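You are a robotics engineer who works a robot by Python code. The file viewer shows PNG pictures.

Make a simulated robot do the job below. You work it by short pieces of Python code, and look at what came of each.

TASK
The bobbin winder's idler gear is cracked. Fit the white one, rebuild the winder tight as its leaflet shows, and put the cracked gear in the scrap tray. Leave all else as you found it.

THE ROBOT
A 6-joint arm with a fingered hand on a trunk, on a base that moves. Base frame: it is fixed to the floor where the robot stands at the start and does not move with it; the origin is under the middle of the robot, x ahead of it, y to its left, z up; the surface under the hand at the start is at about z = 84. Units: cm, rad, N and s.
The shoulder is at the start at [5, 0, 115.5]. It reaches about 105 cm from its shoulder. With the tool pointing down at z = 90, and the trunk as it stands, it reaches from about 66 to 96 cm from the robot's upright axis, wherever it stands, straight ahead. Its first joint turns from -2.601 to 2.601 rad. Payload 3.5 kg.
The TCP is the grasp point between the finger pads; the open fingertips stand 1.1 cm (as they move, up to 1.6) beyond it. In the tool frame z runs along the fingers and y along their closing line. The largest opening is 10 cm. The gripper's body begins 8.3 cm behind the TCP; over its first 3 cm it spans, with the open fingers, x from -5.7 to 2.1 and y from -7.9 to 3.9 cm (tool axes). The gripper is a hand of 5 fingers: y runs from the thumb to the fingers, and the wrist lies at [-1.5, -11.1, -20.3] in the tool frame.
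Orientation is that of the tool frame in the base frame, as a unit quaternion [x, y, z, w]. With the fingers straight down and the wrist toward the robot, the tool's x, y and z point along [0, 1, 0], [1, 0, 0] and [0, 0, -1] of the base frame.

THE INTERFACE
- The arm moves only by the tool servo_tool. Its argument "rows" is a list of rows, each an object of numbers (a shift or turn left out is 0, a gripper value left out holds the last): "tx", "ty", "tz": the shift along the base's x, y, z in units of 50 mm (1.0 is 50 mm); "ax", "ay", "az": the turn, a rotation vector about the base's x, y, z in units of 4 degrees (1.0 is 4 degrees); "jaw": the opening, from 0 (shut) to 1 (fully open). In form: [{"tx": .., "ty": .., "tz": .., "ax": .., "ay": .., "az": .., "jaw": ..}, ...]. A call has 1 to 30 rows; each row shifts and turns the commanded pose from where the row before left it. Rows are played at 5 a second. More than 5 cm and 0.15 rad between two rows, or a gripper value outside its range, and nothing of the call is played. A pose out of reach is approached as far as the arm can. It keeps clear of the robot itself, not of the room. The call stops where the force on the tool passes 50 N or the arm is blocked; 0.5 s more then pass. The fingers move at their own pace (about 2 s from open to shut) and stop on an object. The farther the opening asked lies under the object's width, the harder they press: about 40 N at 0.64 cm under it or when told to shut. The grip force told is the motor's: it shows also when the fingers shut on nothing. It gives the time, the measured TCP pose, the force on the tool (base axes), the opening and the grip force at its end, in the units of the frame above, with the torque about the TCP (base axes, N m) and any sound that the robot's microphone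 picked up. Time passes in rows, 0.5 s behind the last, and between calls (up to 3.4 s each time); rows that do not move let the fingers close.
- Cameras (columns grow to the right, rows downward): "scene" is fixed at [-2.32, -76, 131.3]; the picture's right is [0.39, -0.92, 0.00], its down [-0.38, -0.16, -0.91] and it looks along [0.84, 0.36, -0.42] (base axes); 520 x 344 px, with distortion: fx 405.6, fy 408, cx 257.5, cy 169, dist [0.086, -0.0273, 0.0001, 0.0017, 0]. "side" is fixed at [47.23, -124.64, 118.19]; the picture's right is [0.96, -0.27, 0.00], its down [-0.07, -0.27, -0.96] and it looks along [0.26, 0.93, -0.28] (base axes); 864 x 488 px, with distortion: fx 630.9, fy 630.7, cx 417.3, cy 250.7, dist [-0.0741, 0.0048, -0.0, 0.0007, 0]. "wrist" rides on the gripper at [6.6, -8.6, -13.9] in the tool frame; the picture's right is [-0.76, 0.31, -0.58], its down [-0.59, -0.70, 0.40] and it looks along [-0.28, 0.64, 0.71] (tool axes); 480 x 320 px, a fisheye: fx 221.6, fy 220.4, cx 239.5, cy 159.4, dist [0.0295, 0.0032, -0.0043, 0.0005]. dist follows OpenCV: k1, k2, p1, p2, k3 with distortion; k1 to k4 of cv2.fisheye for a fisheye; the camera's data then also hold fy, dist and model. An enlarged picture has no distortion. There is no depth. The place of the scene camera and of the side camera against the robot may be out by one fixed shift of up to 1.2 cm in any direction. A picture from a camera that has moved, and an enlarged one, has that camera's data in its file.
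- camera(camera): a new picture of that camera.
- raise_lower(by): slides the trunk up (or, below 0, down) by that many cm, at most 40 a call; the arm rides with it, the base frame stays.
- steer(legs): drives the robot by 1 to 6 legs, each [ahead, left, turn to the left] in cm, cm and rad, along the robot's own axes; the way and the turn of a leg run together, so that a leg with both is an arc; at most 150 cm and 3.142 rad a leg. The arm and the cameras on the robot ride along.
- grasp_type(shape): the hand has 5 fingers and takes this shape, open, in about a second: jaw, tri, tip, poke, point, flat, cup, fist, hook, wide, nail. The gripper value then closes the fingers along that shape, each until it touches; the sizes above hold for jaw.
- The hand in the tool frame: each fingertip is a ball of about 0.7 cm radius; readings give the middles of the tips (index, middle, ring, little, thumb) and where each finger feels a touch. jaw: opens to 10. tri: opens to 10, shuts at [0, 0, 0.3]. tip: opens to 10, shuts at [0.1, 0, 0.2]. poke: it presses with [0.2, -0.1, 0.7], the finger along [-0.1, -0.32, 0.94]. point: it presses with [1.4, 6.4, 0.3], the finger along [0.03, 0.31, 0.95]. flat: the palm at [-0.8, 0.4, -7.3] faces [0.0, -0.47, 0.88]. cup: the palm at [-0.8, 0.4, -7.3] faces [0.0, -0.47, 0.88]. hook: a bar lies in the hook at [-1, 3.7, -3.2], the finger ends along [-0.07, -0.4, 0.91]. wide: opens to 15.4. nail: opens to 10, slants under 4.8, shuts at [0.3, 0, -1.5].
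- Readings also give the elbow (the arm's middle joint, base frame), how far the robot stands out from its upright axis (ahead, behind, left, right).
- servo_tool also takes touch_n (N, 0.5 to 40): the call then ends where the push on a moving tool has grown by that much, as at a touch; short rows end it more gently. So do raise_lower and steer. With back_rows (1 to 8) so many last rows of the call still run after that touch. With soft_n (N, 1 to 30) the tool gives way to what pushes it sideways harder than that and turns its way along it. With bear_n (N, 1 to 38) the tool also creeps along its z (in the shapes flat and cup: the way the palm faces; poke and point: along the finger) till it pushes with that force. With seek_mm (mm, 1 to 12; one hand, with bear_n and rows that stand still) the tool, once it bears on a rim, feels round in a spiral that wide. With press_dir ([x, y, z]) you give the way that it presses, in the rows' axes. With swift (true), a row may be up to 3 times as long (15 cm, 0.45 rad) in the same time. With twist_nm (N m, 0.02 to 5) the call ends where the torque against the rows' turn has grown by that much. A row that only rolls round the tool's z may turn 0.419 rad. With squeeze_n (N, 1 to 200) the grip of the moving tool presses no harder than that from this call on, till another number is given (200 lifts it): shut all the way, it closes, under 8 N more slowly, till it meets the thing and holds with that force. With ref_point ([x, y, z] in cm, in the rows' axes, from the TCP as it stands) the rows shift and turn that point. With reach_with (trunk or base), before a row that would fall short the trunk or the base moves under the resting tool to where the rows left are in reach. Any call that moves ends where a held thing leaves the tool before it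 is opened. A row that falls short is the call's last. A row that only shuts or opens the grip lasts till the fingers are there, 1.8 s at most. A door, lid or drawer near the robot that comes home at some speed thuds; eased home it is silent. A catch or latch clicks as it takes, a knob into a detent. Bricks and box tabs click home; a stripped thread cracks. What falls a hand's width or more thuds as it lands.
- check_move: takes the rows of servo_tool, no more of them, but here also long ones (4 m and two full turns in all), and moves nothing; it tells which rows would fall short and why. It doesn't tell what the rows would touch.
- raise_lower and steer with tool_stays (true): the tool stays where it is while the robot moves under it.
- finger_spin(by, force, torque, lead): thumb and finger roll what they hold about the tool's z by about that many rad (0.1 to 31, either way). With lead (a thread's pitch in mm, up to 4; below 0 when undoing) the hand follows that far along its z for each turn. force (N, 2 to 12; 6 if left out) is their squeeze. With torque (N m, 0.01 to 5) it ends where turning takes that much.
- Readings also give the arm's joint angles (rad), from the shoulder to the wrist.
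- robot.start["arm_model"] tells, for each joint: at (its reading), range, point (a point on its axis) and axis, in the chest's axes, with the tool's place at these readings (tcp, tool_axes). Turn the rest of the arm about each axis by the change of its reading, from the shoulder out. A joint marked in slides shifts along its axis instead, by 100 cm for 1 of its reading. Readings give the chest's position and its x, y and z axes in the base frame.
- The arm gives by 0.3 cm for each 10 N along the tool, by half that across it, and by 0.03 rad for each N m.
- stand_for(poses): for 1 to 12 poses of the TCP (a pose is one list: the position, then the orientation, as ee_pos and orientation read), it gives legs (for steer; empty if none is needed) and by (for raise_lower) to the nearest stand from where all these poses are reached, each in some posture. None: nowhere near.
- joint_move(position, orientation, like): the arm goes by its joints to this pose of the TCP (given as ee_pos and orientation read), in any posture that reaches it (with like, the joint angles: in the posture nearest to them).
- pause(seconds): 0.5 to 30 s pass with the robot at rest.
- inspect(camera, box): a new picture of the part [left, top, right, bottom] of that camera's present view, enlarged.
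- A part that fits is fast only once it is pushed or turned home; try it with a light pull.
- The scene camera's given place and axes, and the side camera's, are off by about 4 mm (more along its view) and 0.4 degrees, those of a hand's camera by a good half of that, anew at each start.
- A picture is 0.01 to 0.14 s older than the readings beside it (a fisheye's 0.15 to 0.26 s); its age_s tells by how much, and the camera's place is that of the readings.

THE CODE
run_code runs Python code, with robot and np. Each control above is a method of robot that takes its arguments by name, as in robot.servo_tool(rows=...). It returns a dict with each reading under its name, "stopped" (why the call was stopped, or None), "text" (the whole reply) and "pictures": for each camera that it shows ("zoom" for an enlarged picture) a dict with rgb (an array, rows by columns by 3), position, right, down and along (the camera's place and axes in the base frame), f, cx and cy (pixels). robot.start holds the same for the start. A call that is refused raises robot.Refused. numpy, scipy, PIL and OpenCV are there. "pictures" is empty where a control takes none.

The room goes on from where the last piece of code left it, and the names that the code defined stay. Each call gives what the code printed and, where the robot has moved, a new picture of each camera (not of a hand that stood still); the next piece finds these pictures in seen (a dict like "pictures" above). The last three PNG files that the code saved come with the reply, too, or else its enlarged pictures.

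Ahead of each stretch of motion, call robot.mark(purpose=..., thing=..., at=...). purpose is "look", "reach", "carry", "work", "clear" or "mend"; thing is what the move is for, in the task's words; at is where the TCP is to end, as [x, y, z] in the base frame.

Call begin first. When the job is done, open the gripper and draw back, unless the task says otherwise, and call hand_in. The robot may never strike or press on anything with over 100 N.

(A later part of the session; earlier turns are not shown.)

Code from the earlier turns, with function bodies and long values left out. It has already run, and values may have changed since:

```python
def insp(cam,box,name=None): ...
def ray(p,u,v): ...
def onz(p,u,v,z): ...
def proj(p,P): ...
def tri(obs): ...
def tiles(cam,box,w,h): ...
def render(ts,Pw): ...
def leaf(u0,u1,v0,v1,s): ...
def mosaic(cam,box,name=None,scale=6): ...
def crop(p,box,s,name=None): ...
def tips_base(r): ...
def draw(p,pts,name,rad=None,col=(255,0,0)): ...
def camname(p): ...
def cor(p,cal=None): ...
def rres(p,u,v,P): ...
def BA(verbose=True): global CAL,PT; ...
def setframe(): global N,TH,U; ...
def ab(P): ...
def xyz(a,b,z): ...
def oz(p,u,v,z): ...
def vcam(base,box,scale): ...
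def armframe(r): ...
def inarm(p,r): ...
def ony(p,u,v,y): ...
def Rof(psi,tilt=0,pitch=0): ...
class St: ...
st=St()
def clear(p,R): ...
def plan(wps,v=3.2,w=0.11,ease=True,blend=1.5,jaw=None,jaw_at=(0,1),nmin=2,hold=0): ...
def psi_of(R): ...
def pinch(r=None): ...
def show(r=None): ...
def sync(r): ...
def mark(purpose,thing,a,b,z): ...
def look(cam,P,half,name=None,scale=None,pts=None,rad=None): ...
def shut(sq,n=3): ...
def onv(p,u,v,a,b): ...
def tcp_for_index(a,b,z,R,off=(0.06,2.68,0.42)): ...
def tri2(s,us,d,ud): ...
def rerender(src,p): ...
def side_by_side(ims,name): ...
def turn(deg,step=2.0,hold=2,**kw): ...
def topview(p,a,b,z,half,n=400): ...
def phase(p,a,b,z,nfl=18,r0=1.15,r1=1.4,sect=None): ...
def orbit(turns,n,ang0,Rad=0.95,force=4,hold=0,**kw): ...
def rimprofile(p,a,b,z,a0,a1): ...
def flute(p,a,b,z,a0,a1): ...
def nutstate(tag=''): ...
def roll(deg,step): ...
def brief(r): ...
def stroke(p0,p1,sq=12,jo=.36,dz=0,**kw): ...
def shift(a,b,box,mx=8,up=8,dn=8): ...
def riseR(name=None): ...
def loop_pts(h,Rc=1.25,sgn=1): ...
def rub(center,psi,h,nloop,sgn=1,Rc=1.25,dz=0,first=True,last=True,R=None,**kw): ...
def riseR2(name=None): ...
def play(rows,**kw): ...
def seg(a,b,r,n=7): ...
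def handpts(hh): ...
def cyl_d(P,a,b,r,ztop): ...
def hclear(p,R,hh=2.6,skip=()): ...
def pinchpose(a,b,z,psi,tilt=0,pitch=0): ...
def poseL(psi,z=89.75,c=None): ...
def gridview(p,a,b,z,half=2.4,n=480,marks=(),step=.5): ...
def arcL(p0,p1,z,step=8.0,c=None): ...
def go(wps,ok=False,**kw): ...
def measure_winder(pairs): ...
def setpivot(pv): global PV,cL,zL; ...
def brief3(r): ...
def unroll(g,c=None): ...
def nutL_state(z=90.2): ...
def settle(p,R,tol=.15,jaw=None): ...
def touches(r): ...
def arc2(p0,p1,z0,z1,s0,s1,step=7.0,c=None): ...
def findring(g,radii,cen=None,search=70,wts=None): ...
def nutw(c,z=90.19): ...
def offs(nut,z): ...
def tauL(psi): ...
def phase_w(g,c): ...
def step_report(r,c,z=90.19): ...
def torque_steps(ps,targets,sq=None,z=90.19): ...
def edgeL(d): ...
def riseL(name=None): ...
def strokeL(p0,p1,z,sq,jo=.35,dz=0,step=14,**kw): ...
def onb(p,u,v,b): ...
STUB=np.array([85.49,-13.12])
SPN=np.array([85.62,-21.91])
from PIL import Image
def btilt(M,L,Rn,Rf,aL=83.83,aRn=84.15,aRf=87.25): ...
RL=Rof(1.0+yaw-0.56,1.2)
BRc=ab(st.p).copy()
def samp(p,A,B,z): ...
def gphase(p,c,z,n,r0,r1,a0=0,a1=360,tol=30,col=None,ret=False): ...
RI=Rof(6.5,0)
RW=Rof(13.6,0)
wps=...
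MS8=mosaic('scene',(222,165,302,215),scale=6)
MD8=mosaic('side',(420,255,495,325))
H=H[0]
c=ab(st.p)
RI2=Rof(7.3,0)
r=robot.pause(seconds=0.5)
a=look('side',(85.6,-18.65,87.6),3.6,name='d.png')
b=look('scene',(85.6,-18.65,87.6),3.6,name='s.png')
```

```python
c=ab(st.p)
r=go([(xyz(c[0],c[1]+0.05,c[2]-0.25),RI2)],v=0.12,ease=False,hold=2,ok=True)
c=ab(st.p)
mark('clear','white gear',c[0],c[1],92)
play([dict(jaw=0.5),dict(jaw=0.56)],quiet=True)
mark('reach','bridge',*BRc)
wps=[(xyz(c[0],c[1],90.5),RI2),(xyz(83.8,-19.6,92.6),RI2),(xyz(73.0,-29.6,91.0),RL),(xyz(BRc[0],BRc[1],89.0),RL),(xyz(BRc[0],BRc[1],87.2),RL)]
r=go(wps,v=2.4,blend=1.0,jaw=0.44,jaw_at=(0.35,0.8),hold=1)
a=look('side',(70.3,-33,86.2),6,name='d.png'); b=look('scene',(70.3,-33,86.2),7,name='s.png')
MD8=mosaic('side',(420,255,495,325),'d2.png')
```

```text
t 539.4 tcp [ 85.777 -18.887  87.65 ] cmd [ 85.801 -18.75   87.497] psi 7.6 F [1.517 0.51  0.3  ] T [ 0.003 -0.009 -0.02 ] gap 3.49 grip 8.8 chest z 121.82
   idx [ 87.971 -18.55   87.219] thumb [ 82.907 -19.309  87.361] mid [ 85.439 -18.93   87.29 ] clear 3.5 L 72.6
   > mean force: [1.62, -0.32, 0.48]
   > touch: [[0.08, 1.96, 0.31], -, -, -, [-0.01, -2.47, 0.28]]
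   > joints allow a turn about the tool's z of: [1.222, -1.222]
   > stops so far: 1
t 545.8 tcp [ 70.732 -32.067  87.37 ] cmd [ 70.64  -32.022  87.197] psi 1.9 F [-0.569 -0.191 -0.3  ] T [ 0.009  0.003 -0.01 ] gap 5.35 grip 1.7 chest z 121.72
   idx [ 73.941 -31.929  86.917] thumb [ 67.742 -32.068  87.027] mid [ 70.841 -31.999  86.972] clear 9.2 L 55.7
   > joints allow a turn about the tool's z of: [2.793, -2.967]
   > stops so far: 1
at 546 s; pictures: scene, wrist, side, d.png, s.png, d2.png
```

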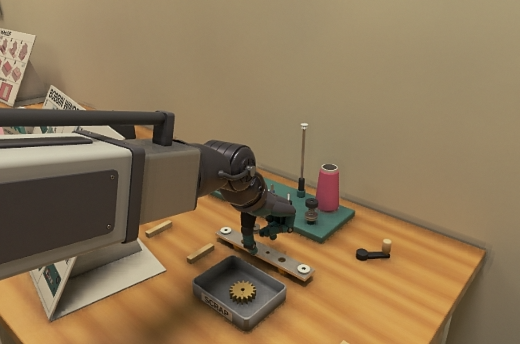

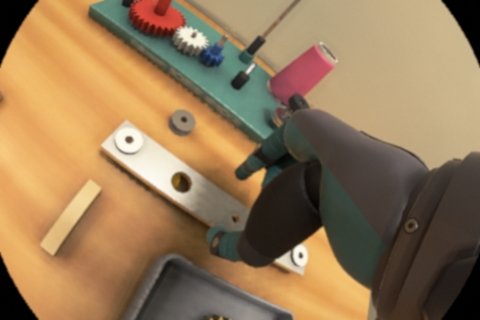

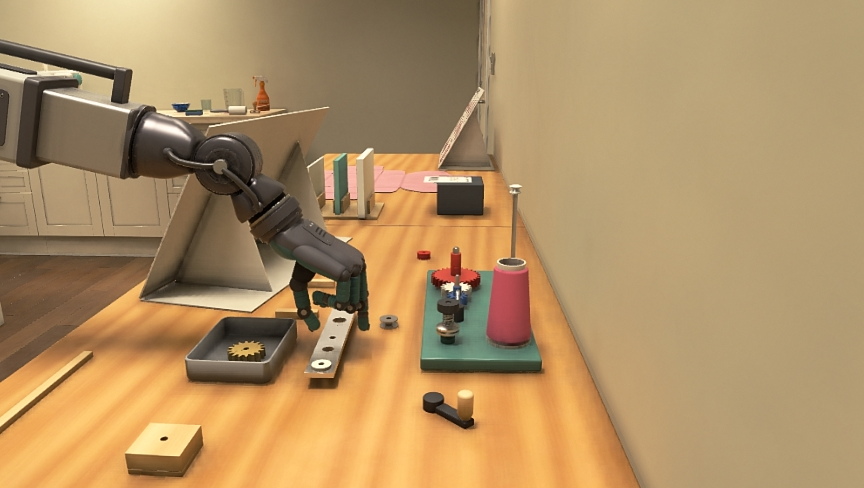

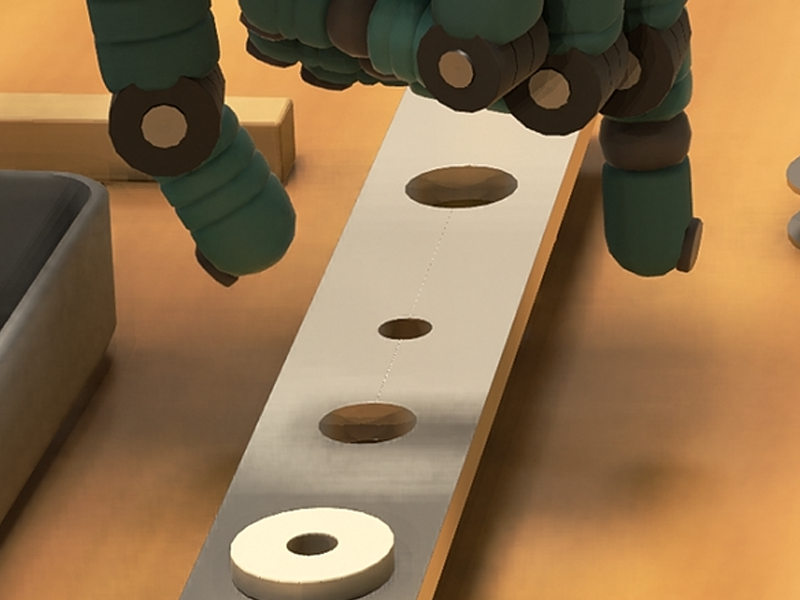

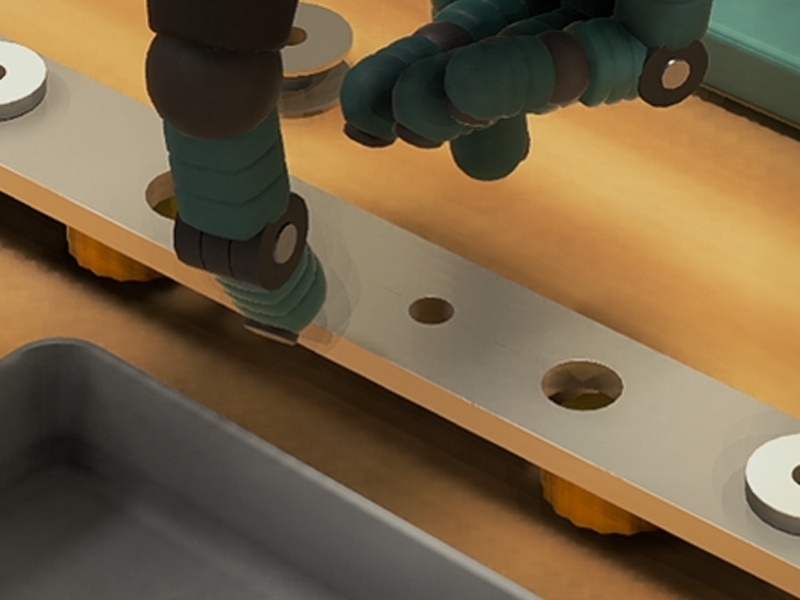

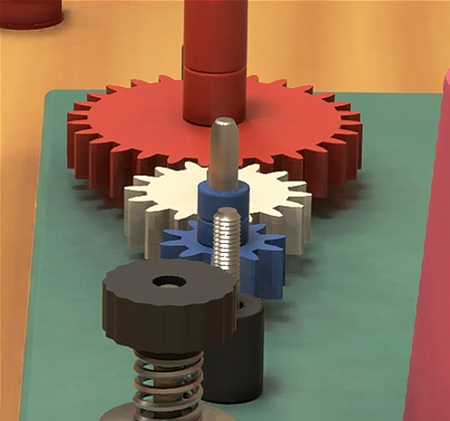

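```python
ph=tri2(b,(431,310),a,(405,328)); sh=tri2(b,(582,385),a,(367,423)); print(ph,sh,oz(a,461,187,86.07))
th=tri2(b,(281,285),a,(246,225)); ix=tri2(b,(490,141),a,(649,233)); print(th,ix)
wl=look('scene',(70.2,-22.7,86.3),2.6); wr=look('scene',(70.55,-41.3,86.3),2.6); wrd=look('side',(70.55,-41.3,86.3),2.6)
side_by_side([np.asarray(q['rgb'])[100:500,150:650] for q in (wl,wr,wrd)],'t.png')
side_by_side([gridview(wl,70.2,-22.7,86.07,2.2,480),gridview(wr,70.55,-41.3,86.07,2.2,480),gridview(wrd,70.55,-41.3,86.07,2.2,480)],'t2.png')
side_by_side([gridview(wl,70.2,-22.7,86.47,2.2,480),gridview(wr,70.55,-41.3,86.47,2.2,480),gridview(wrd,70.55,-41.3,86.47,2.2,480)],'t3.png')
```

```text
(array([ 70.404, -33.395,  86.058]), [0.01, 0.01]) (array([ 70.465, -36.696,  86.051]), [0.01, 0.01]) [ 70.298 -27.948  86.07 ]
(array([ 67.839, -32.191,  87.268]), [0.12, 0.12]) (array([ 73.916, -31.843,  87.059]), [0.05, 0.05])
at 546 s; pictures: t.png, t2.png, t3.png
```

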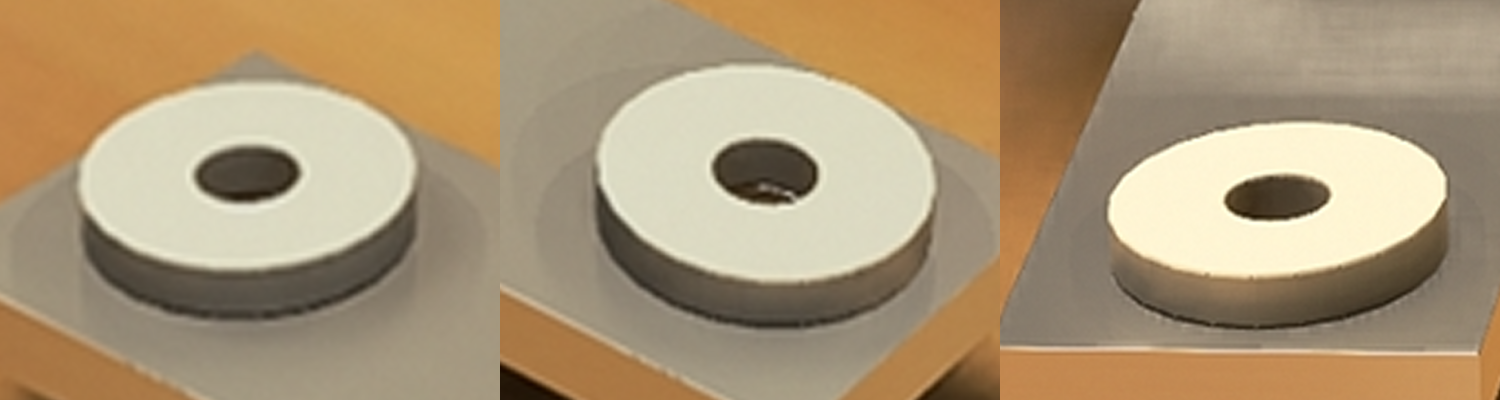

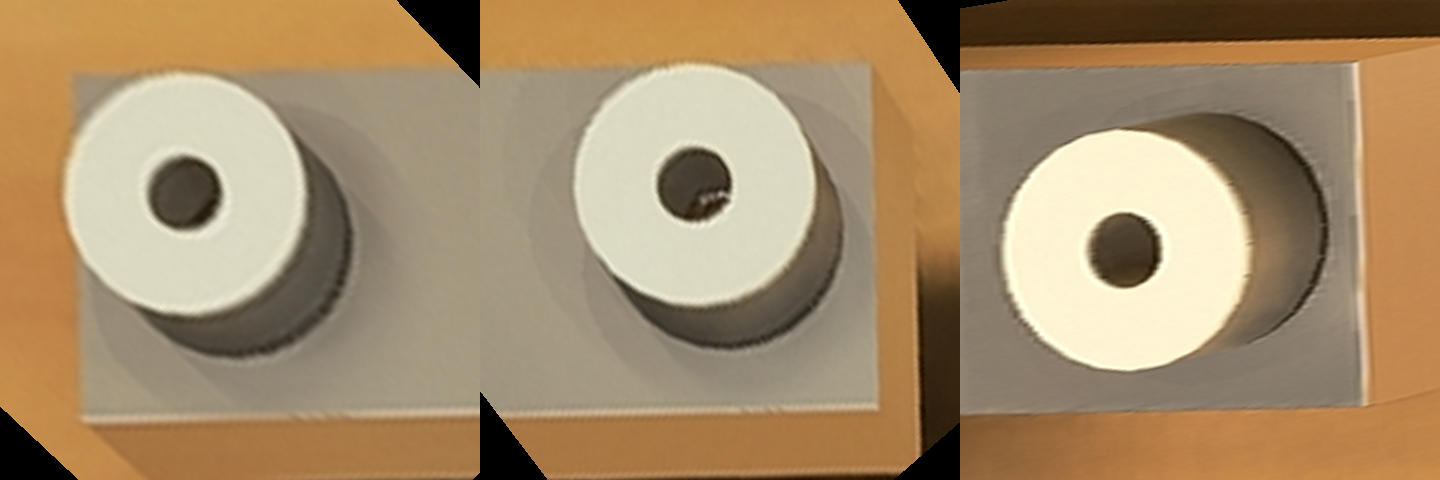

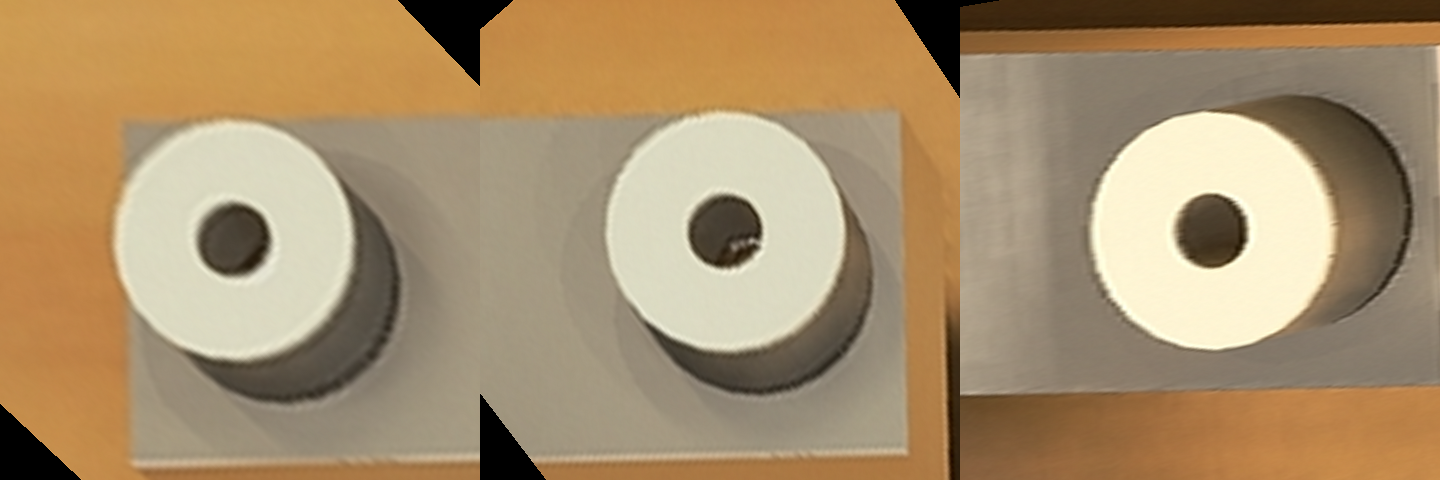

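```python
r=go([(xyz(70.62,-32.0,85.88),RL)],v=0.5,servo=dict(touch_n=3),hold=1)
r=shut(10,3); print(st.r['fingertips'])
c=ab(st.p)
mark('carry','bridge',85.83,-17.25,88.3)
r=go([(xyz(c[0],c[1],c[2]+1.0),RL)],v=0.35,hold=2)
a=look('side',(70.3,-32,86.4),8,name='d.png'); b=look('scene',(70.3,-32,86.4),12,name='s.png')
```

```text
t 547.3 tcp [ 70.659 -32.07   86.06 ] cmd [ 70.624 -31.975  85.897] psi 1.9 F [-0.127  0.063  0.6  ] T [ 0.025 -0.013  0.01 ] gap 5.24 grip 0.0 chest z 121.72
   idx [ 73.689 -31.959  85.656] thumb [ 67.669 -32.071  85.717] mid [ 70.679 -32.015  85.686] clear 9.5 L 55.9
   > joints allow a turn about the tool's z of: [2.793, -2.967]
   > stops so far: 1
t 550.7 tcp [ 70.646 -32.064  86.04 ] cmd [ 70.624 -31.975  85.897] psi 1.9 F [0.03  0.538 0.5  ] T [-0.025  0.044  0.03 ] gap 2.77 grip 10.4 chest z 121.72
   idx [ 72.235 -31.943  85.72 ] thumb [ 68.2   -32.178  85.717] mid [ 70.218 -32.06   85.718] clear 9.5 L 55.9
   > mean force: [-0.15, -0.25, 0.04]
   > touch: [[-0.02, 1.28, 0.29], -, -, -, [0.02, -2.05, 0.31]]
   > joints allow a turn about the tool's z of: [2.793, -2.967]
   > stops so far: 1
[[0.06, 1.59, 0.33], [-0.89, -1.67, -4.32], [-2.28, -2.02, -5.01], [-3.08, -1.8, -6.03], [-0.04, -2.45, 0.31]]
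t 552.1 tcp [ 70.605 -32.13   87.15 ] cmd [ 70.624 -31.975  86.897] psi 1.9 F [-0.887  0.441 -0.7  ] T [ 0.013 -0.006  0.04 ] gap 2.8 grip 10.3 chest z 121.72
   idx [ 72.194 -32.01   86.83 ] thumb [ 68.159 -32.244  86.827] mid [ 70.177 -32.127  86.828] clear 9.2 L 55.6
   > mean force: [-0.33, 0.18, -1.41]
   > touch: [[-0.02, 1.31, 0.29], -, -, -, [0.02, -1.99, 0.28]]
   > joints allow a turn about the tool's z of: [2.793, -2.967]
   > stops so far: 1
at 552 s; pictures: scene, wrist, side, d.png, s.png
```

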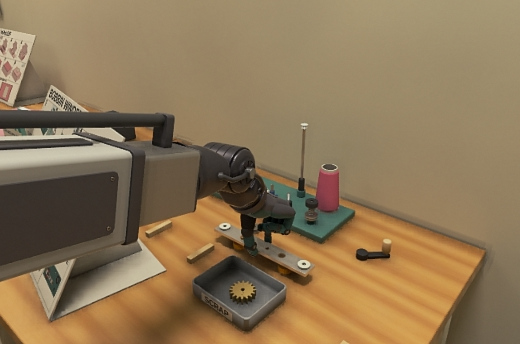

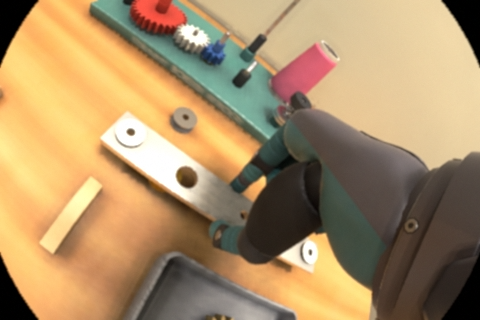

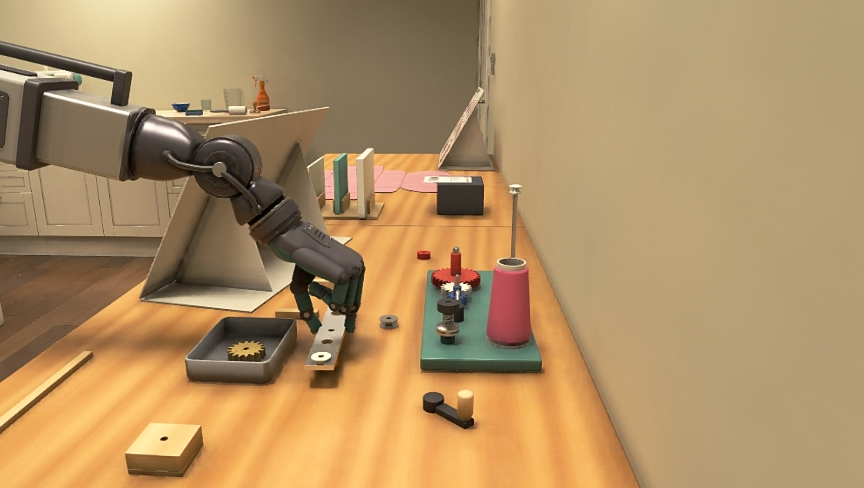

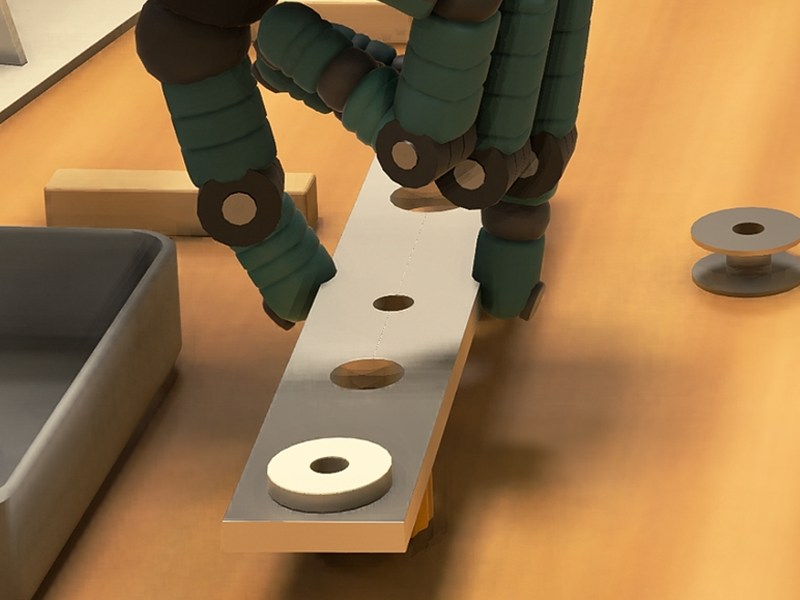

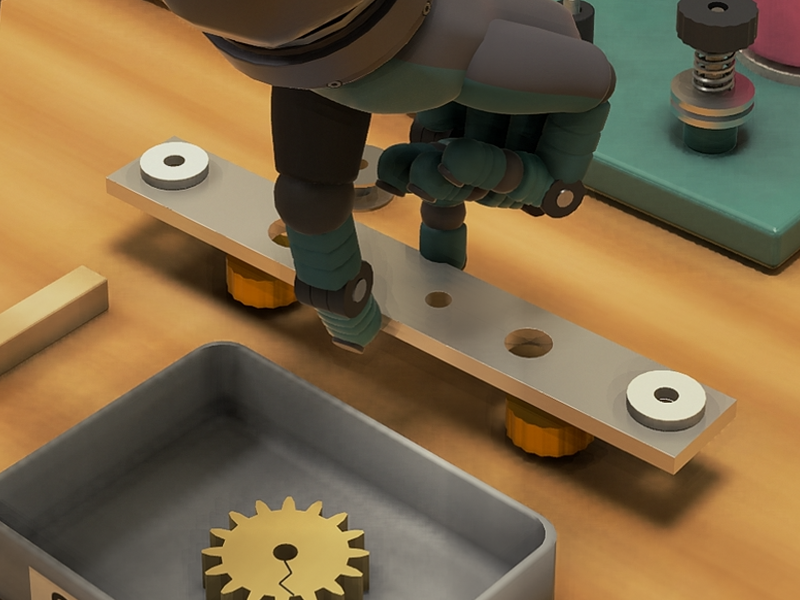

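```python
ph=tri2(b,(438,299),a,(393,302))[0]; sh=tri2(b,(528,343),a,(367,374))[0]; wR=tri2(b,(666,394),a,(329,465))[0]
Rn=tri2(b,(674,459),a,(223,521))[0]; Rf=tri2(b,(736,402),a,(405,521))[0]
wL=oz(b,174,160,ph[2]+0.4+(ph[2]+0.4-wR[2])*10.8/7.9)
print(ph,sh,wR,Rn,Rf,wL)
yaw=np.degrees(np.arctan2(wR[0]-wL[0],wL[1]-wR[1])); print('yaw',yaw,np.degrees(np.arctan2(wR[0]-0.04-ph[0],ph[1]-wR[1])))
c=ab(st.p); off=c-ph; print(off)
RQ=Rof(psi_of(st.R)+0.85-yaw,2.8)
t=np.array([85.58,-18.66,88.45])+off; print(t, clear(xyz(*t),RQ))
wps=[(xyz(c[0]+0.3,c[1]+0.3,89.5),RL),(xyz(74.5,-28,92.6),RL),(xyz(82.5,-19.5,94.0),RQ),(xyz(t[0],t[1],94.0),RQ),(xyz(t[0],t[1],92.85),RQ)]
go(wps,v=1.6,blend=1.0,dry=True)
r=go(wps,v=1.6,blend=1.0,hold=2)
MS9=mosaic('scene',(210,135,310,215),'s.png'); MD9=mosaic('side',(415,215,505,315),'d.png')
```

```text
[ 70.287 -33.383  87.037] [ 70.404 -36.67   86.987] [ 70.649 -41.327  87.369] [ 69.036 -42.754  86.909] [ 72.206 -42.624  86.914] [ 69.991 -22.621  87.531]
yaw 2.0156249494781613 2.317431024108
[ 0.336  1.408 -0.141]
[ 85.916 -17.252  88.309] (np.float64(1.9972085149323666), np.float64(73.09745981376406))
DRY rows 21 min clear 2.3 L 55.6..72.4
every row is in reach
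t 556.7 tcp [ 85.858 -17.15   93.04 ] cmd [ 85.924 -17.232  92.847] psi 0.9 F [-0.285  0.221 -0.1  ] T [-0.003 -0.022 -0.01 ] gap 2.81 grip 10.1 chest z 121.67
   idx [ 87.447 -17.047  92.718] thumb [ 83.409 -17.212  92.721] mid [ 85.428 -17.13   92.72 ] clear 2.4 L 72.1
   > mean force: [-0.14, -0.03, -1.08]
   > touch: [[0.03, 1.26, 0.33], -, -, -, [0.05, -2.0, 0.34]]
   > joints allow a turn about the tool's z of: [1.222, -1.396]
   > stops so far: 1
at 557 s; pictures: scene, wrist, side, s.png, d.png
```

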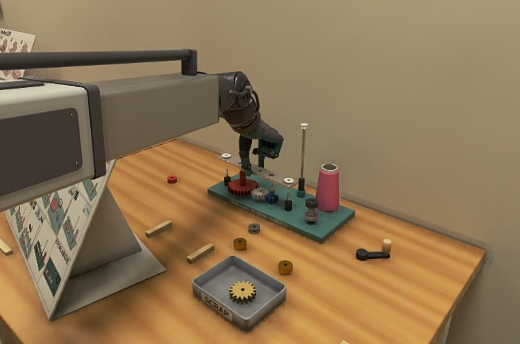

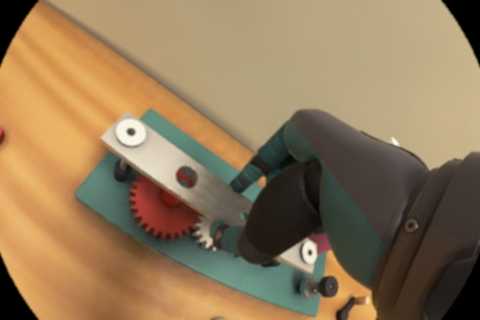

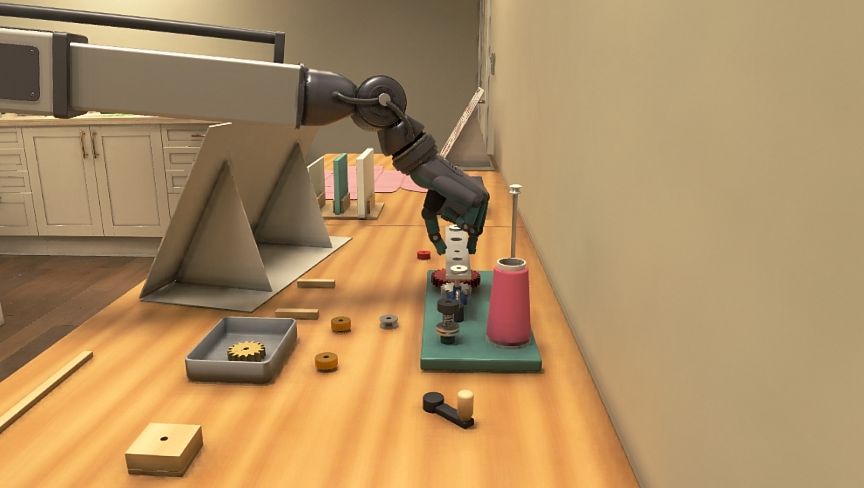

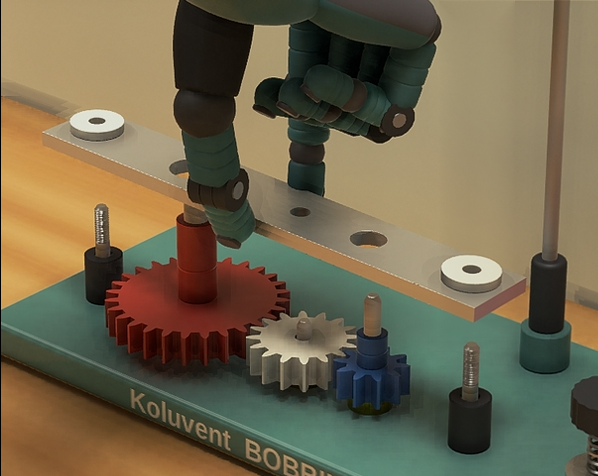

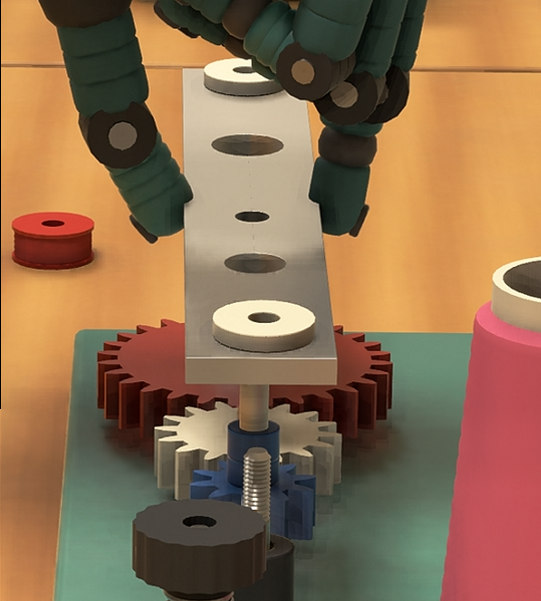

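```python
def up(M,uv,s=5,h=28):
    im=Image.fromarray(np.asarray(M['rgb']).astype(np.uint8)).crop((uv[0]-h,uv[1]-h,uv[0]+h+1,uv[1]+h+1)).resize(((2*h+1)*s,)*2,Image.BICUBIC); im=np.array(im)
    c=h*s+s//2; im[c,:,:]=(255,0,255); im[:,c,:]=(255,0,255); return im
pts={'wL':((96,120),(246,70)),'wR':((471,269),(264,317)),'pin':((300,212),(252,216)),'sp':((368,239),(255,263)),'studR':((471,345),(258,451))}
for k,(u,v) in pts.items(): print(k,tri2(MS9,u,MD9,v))
print('studL',oz(MS9,101.5,206.5,90.04),'stubhole',oz(MD9,247,145,93.15),'spindle',oz(MS9,372,297,90.55),'pin',oz(MS9,304,319,88.4))
row1=np.hstack([up(MS9,pts[k][0]) for k in pts]); row2=np.hstack([up(MD9,pts[k][1]) for k in pts])
Image.fromarray(np.vstack([row1,row2])).save('t.png')
```

```text
wL (array([85.455, -7.648, 93.764]), [0.0, 0.0])
wR (array([ 85.766, -26.376,  92.994]), [0.01, 0.01])
pin (array([ 85.556, -18.436,  92.925]), [0.01, 0.01])
sp (array([ 85.61 , -21.721,  92.787]), [0.0, 0.0])
studR (array([ 85.688, -26.547,  90.01 ]), [0.01, 0.01])
studL [85.36  -7.885 90.04 ] stubhole [ 85.466 -12.872  93.15 ] spindle [ 85.466 -22.07   90.55 ] pin [ 85.611 -18.6    88.4  ]
at 557 s; pictures: t.png
```

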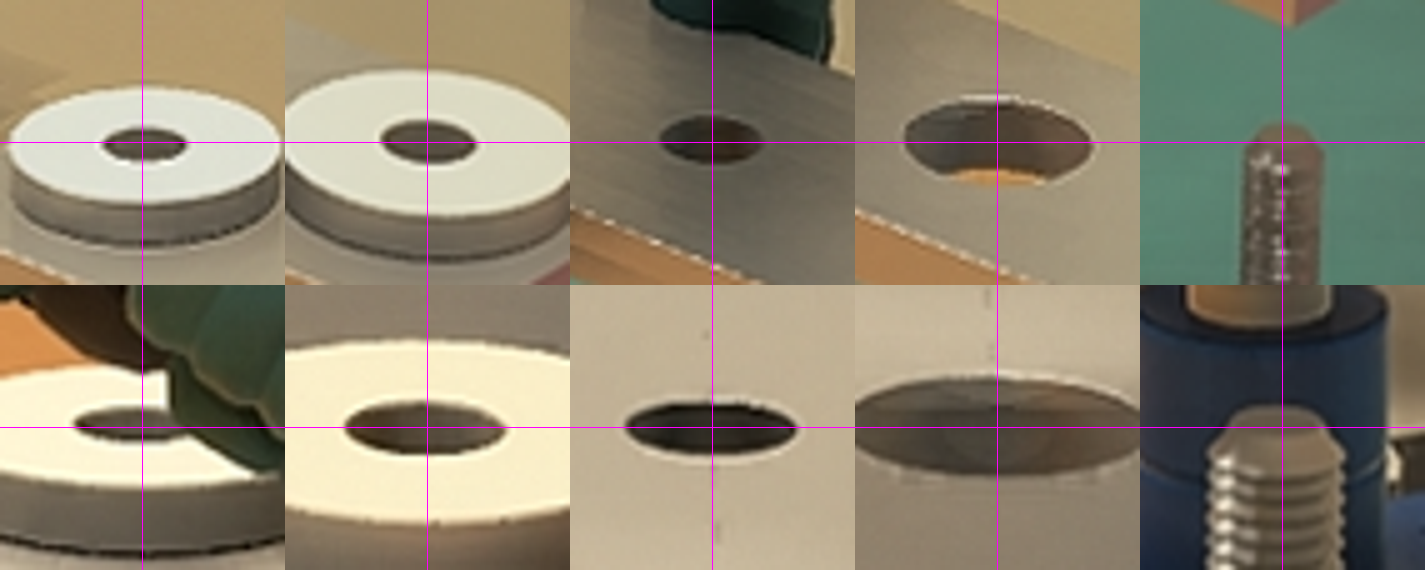

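```python
c=ab(st.p)
r=go([(xyz(c[0]-0.03,c[1]-0.2,c[2]-0.4),RQ),(xyz(c[0]-0.03,c[1]-0.2,c[2]-1.75),RQ)],v=0.3,blend=0.2,servo=dict(touch_n=2.0),hold=2,ok=True)
MS9=mosaic('scene',(210,135,310,215),'s.png'); MD9=mosaic('side',(415,215,505,315),'d.png')
```

```text
t 558.9 tcp [ 85.95  -17.583  91.23 ] cmd [ 85.893 -17.453  91.097] psi 0.8 F [ 0.222 -0.347 -1.2  ] T [0.019 0.038 0.01 ] gap 2.81 grip 9.9 chest z 121.67
   idx [ 87.54  -17.484  90.908] thumb [ 83.502 -17.639  90.911] mid [ 85.521 -17.562  90.91 ] clear 2.4 L 72.3
   > mean force: [0.25, 0.56, -0.98]
   > touch: [[-0.02, 1.21, 0.28], -, -, -, [0.01, -2.04, 0.33]]
   > joints allow a turn about the tool's z of: [1.222, -1.396]
   > stops so far: 1
at 559 s; pictures: scene, wrist, side, s.png, d.png
```

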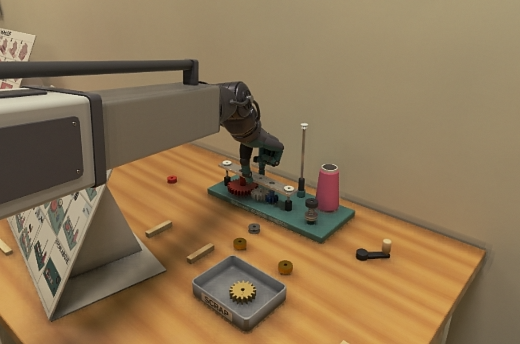

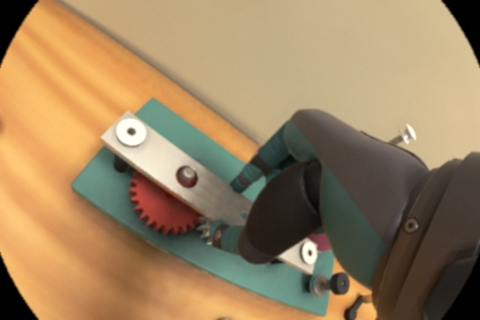

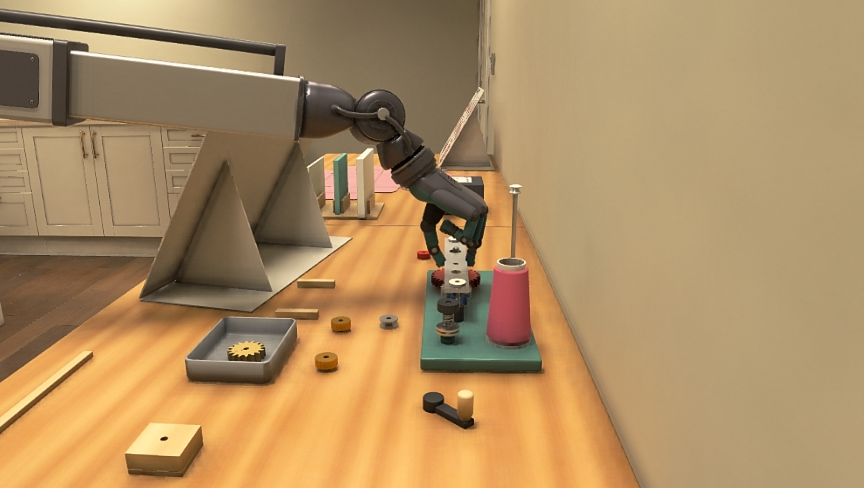

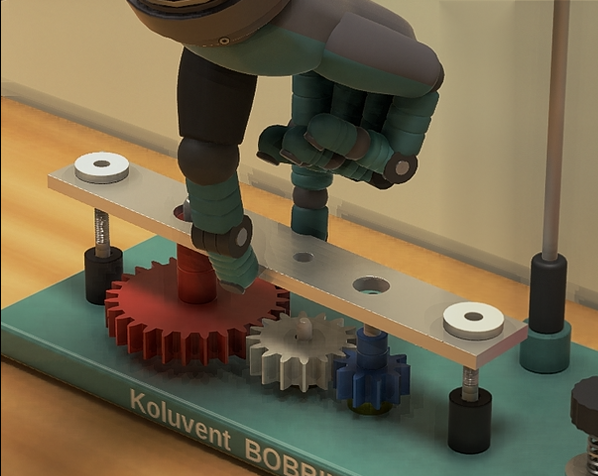

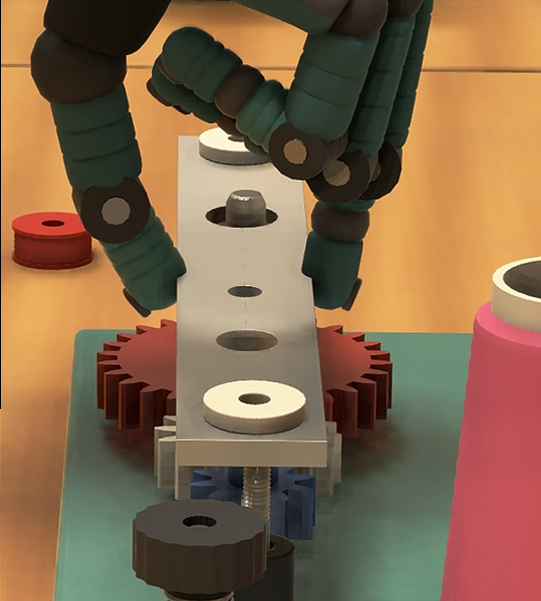

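```python
pts={'wL':((101,163),(241,139)),'wR':((473,316),(254,398)),'pin':((303,257),(245,291)),'sp':((371,285),(247,340))}
for k,(u,v) in pts.items(): print(k,tri2(MS9,u,MD9,v))
print('stubhole',oz(MD9,242,216,91.3))
row1=np.hstack([up(MS9,pts[k][0]) for k in pts]); row2=np.hstack([up(MD9,pts[k][1]) for k in pts])
Image.fromarray(np.vstack([row1,row2])).save('t.png')
```

```text
wL (array([85.355, -7.95 , 91.987]), [0.01, 0.01])
wR (array([ 85.582, -26.671,  91.266]), [0.01, 0.01])
pin (array([ 85.422, -18.706,  91.17 ]), [0.01, 0.01])
sp (array([ 85.456, -22.021,  91.048]), [0.01, 0.01])
stubhole [ 85.373 -12.823  91.3  ]
at 559 s; pictures: t.png
```

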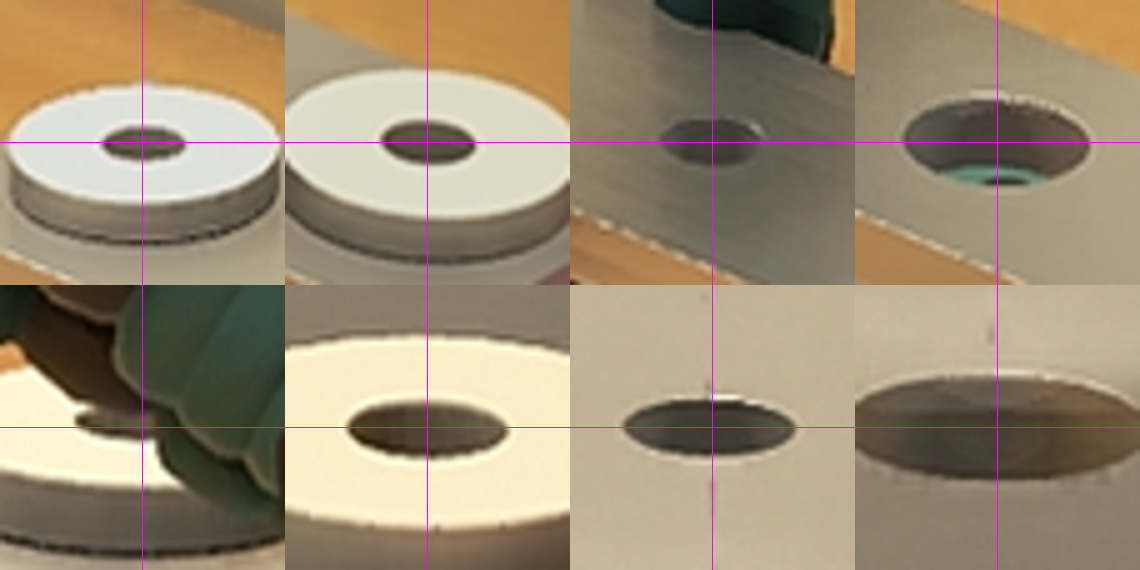

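```python
c=ab(st.p); RQ2=Rof(psi_of(RQ)+0.15,2.6)
r=go([(xyz(c[0]+0.1,c[1]+0.06,c[2]-0.12),RQ2),(xyz(c[0]+0.1,c[1]+0.06,c[2]-1.35),RQ2)],v=0.15,blend=0.1,ease=False,servo=dict(touch_n=2.0),hold=2,ok=True)
MS9=mosaic('scene',(210,135,310,215),'s.png'); MD9=mosaic('side',(415,215,505,315),'d.png')
```

```text
t 561.5 tcp [ 86.017 -17.466  89.98 ] cmd [ 85.972 -17.374  89.747] psi 0.9 F [-0.253  0.126 -1.3  ] T [-0.003  0.009  0.01 ] gap 2.81 grip 10.3 chest z 121.67
   idx [ 87.606 -17.363  89.658] thumb [ 83.568 -17.528  89.661] mid [ 85.587 -17.446  89.66 ] clear 2.3 L 72.6
   > mean force: [0.14, 0.17, -1.11]
   > touch: [[0.07, 1.18, 0.33], -, -, -, [-0.02, -1.94, 0.32]]
   > joints allow a turn about the tool's z of: [1.047, -1.396]
   > stops so far: 1
at 562 s; pictures: scene, wrist, side, s.png, d.png
```

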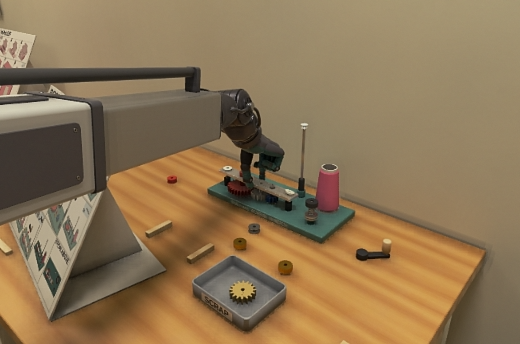

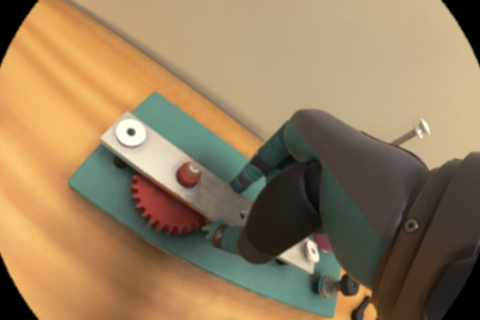

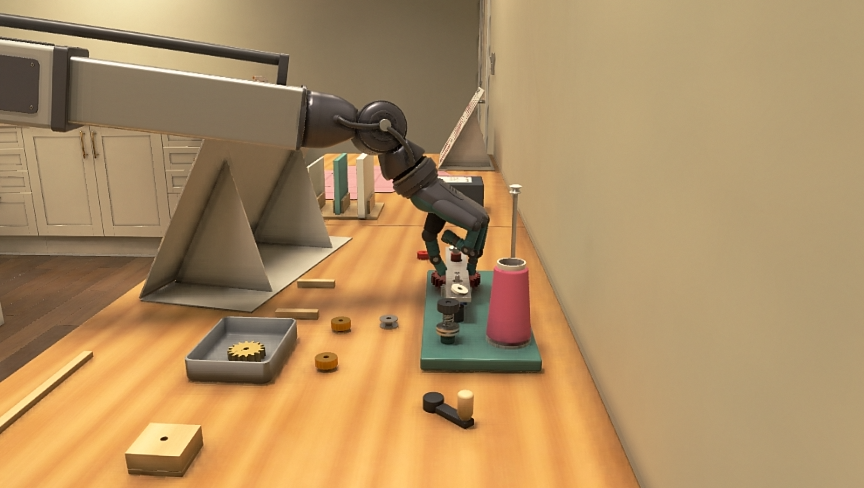

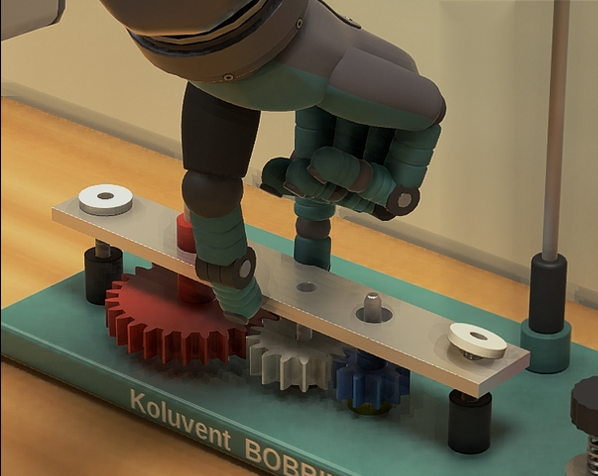

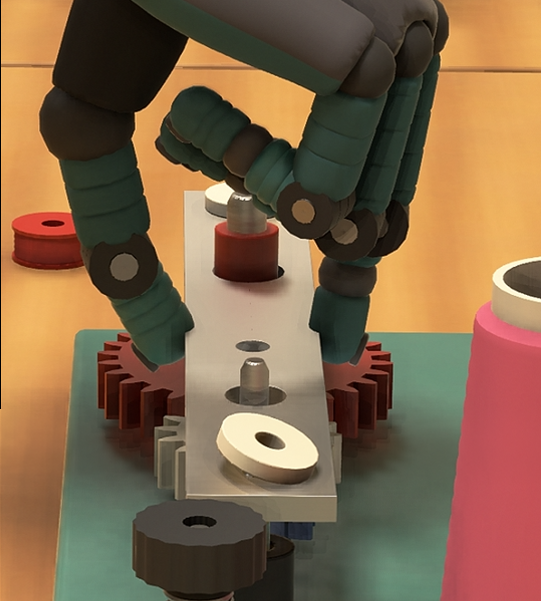

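```python
a=look('side',(85.75,-26.6,89.9),2.2,name='d.png'); b=look('scene',(85.75,-26.6,89.9),2.4,name='s.png')
pts={'wL':((105,195),(247,197)),'wR':((478,336),(267,439)),'pin':((306,287),(252,346)),'sp':((374,315),(255,395))}
for k,(u,v) in pts.items(): print(k,tri2(MS9,u,MD9,v))
print('Rn',tri2(MS9,(479,384),MD9,(187,494)),'Rf',tri2(MS9,(530,352),MD9,(337,495)),'Ln',tri2(MS9,(52,208),MD9,(185,192)))
```

```text
wL (array([85.552, -7.911, 90.442]), [0.05, 0.05])
wR (array([ 85.876, -26.71 ,  90.352]), [0.01, 0.01])
pin (array([ 85.611, -18.697,  89.817]), [0.01, 0.01])
sp (array([ 85.657, -22.024,  89.728]), [0.02, 0.02])
Rn (array([ 84.181, -28.066,  89.563]), [0.01, 0.01]) Rf (array([ 87.355, -27.998,  89.568]), [0.02, 0.02]) Ln (array([83.891, -6.508, 90.086]), [0.02, 0.02])
at 562 s; pictures: d.png, s.png
```

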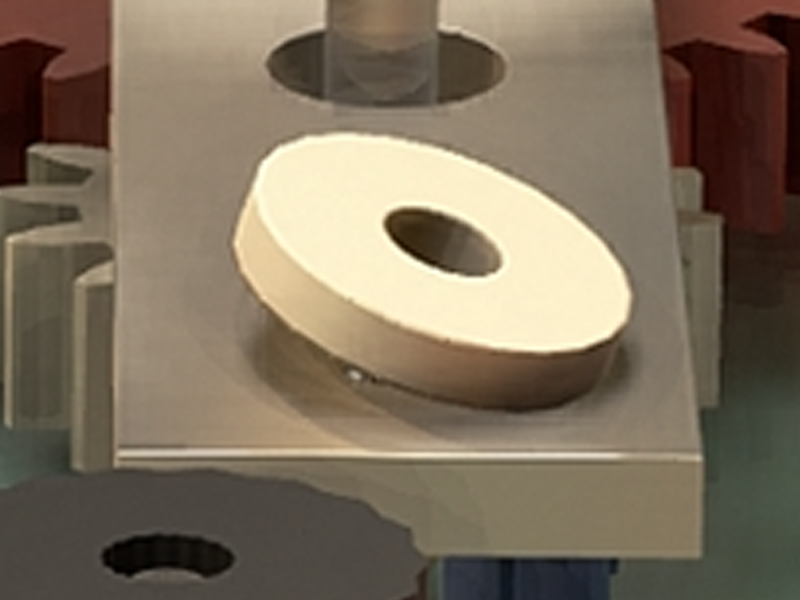

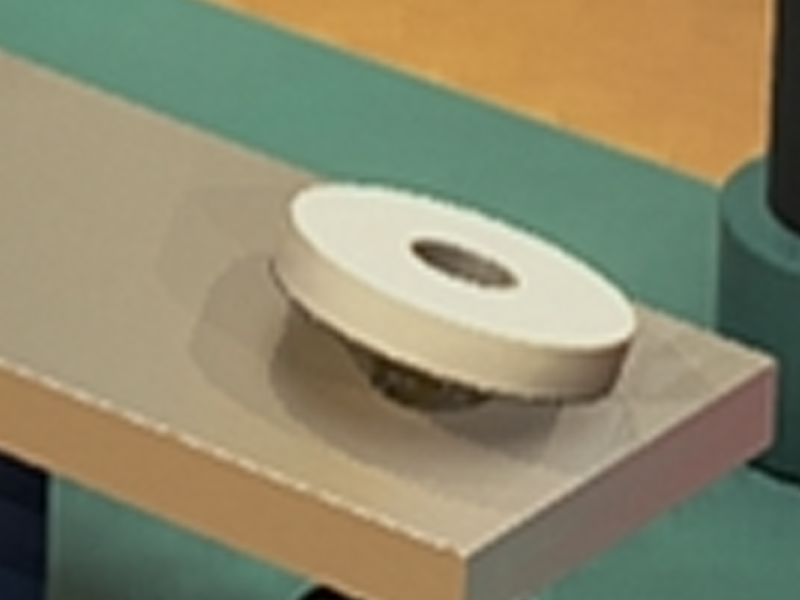

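```python
mark('mend','washer on the right stud',85.8,-17.33,90.0)
c=ab(st.p)
r=go([(xyz(c[0]-0.02,c[1],c[2]+0.25),RQ2),(xyz(c[0]-0.16,c[1]+0.04,c[2]+0.32),RQ2)],v=0.08,blend=0.05,ease=False,hold=3,ok=True)
MS9=mosaic('scene',(210,135,310,215),'s.png'); MD9=mosaic('side',(415,215,505,315),'d.png')
a=look('side',(85.75,-26.6,89.9),2.2,name='d2.png'); b=look('scene',(85.75,-26.6,89.9),2.4)
```

```text
t 563.4 tcp [ 85.852 -17.353  90.17 ] cmd [ 85.798 -17.327  90.047] psi 0.8 F [ 0.253 -0.126 -0.4  ] T [-0.     0.032  0.   ] gap 2.8 grip 10.1 chest z 121.67
   idx [ 87.589 -17.234  89.846] thumb [ 83.401 -17.411  89.87 ] mid [ 85.495 -17.322  89.858] clear 2.1 L 72.6
   > mean force: [-0.05, -0.04, -1.17]
   > touch: [[0.09, 1.21, 0.26], -, -, -, [-0.06, -1.97, 0.31]]
   > joints allow a turn about the tool's z of: [1.222, -1.396]
   > stops so far: 1
at 563 s; pictures: scene, wrist, side, s.png, d.png, d2.png
```

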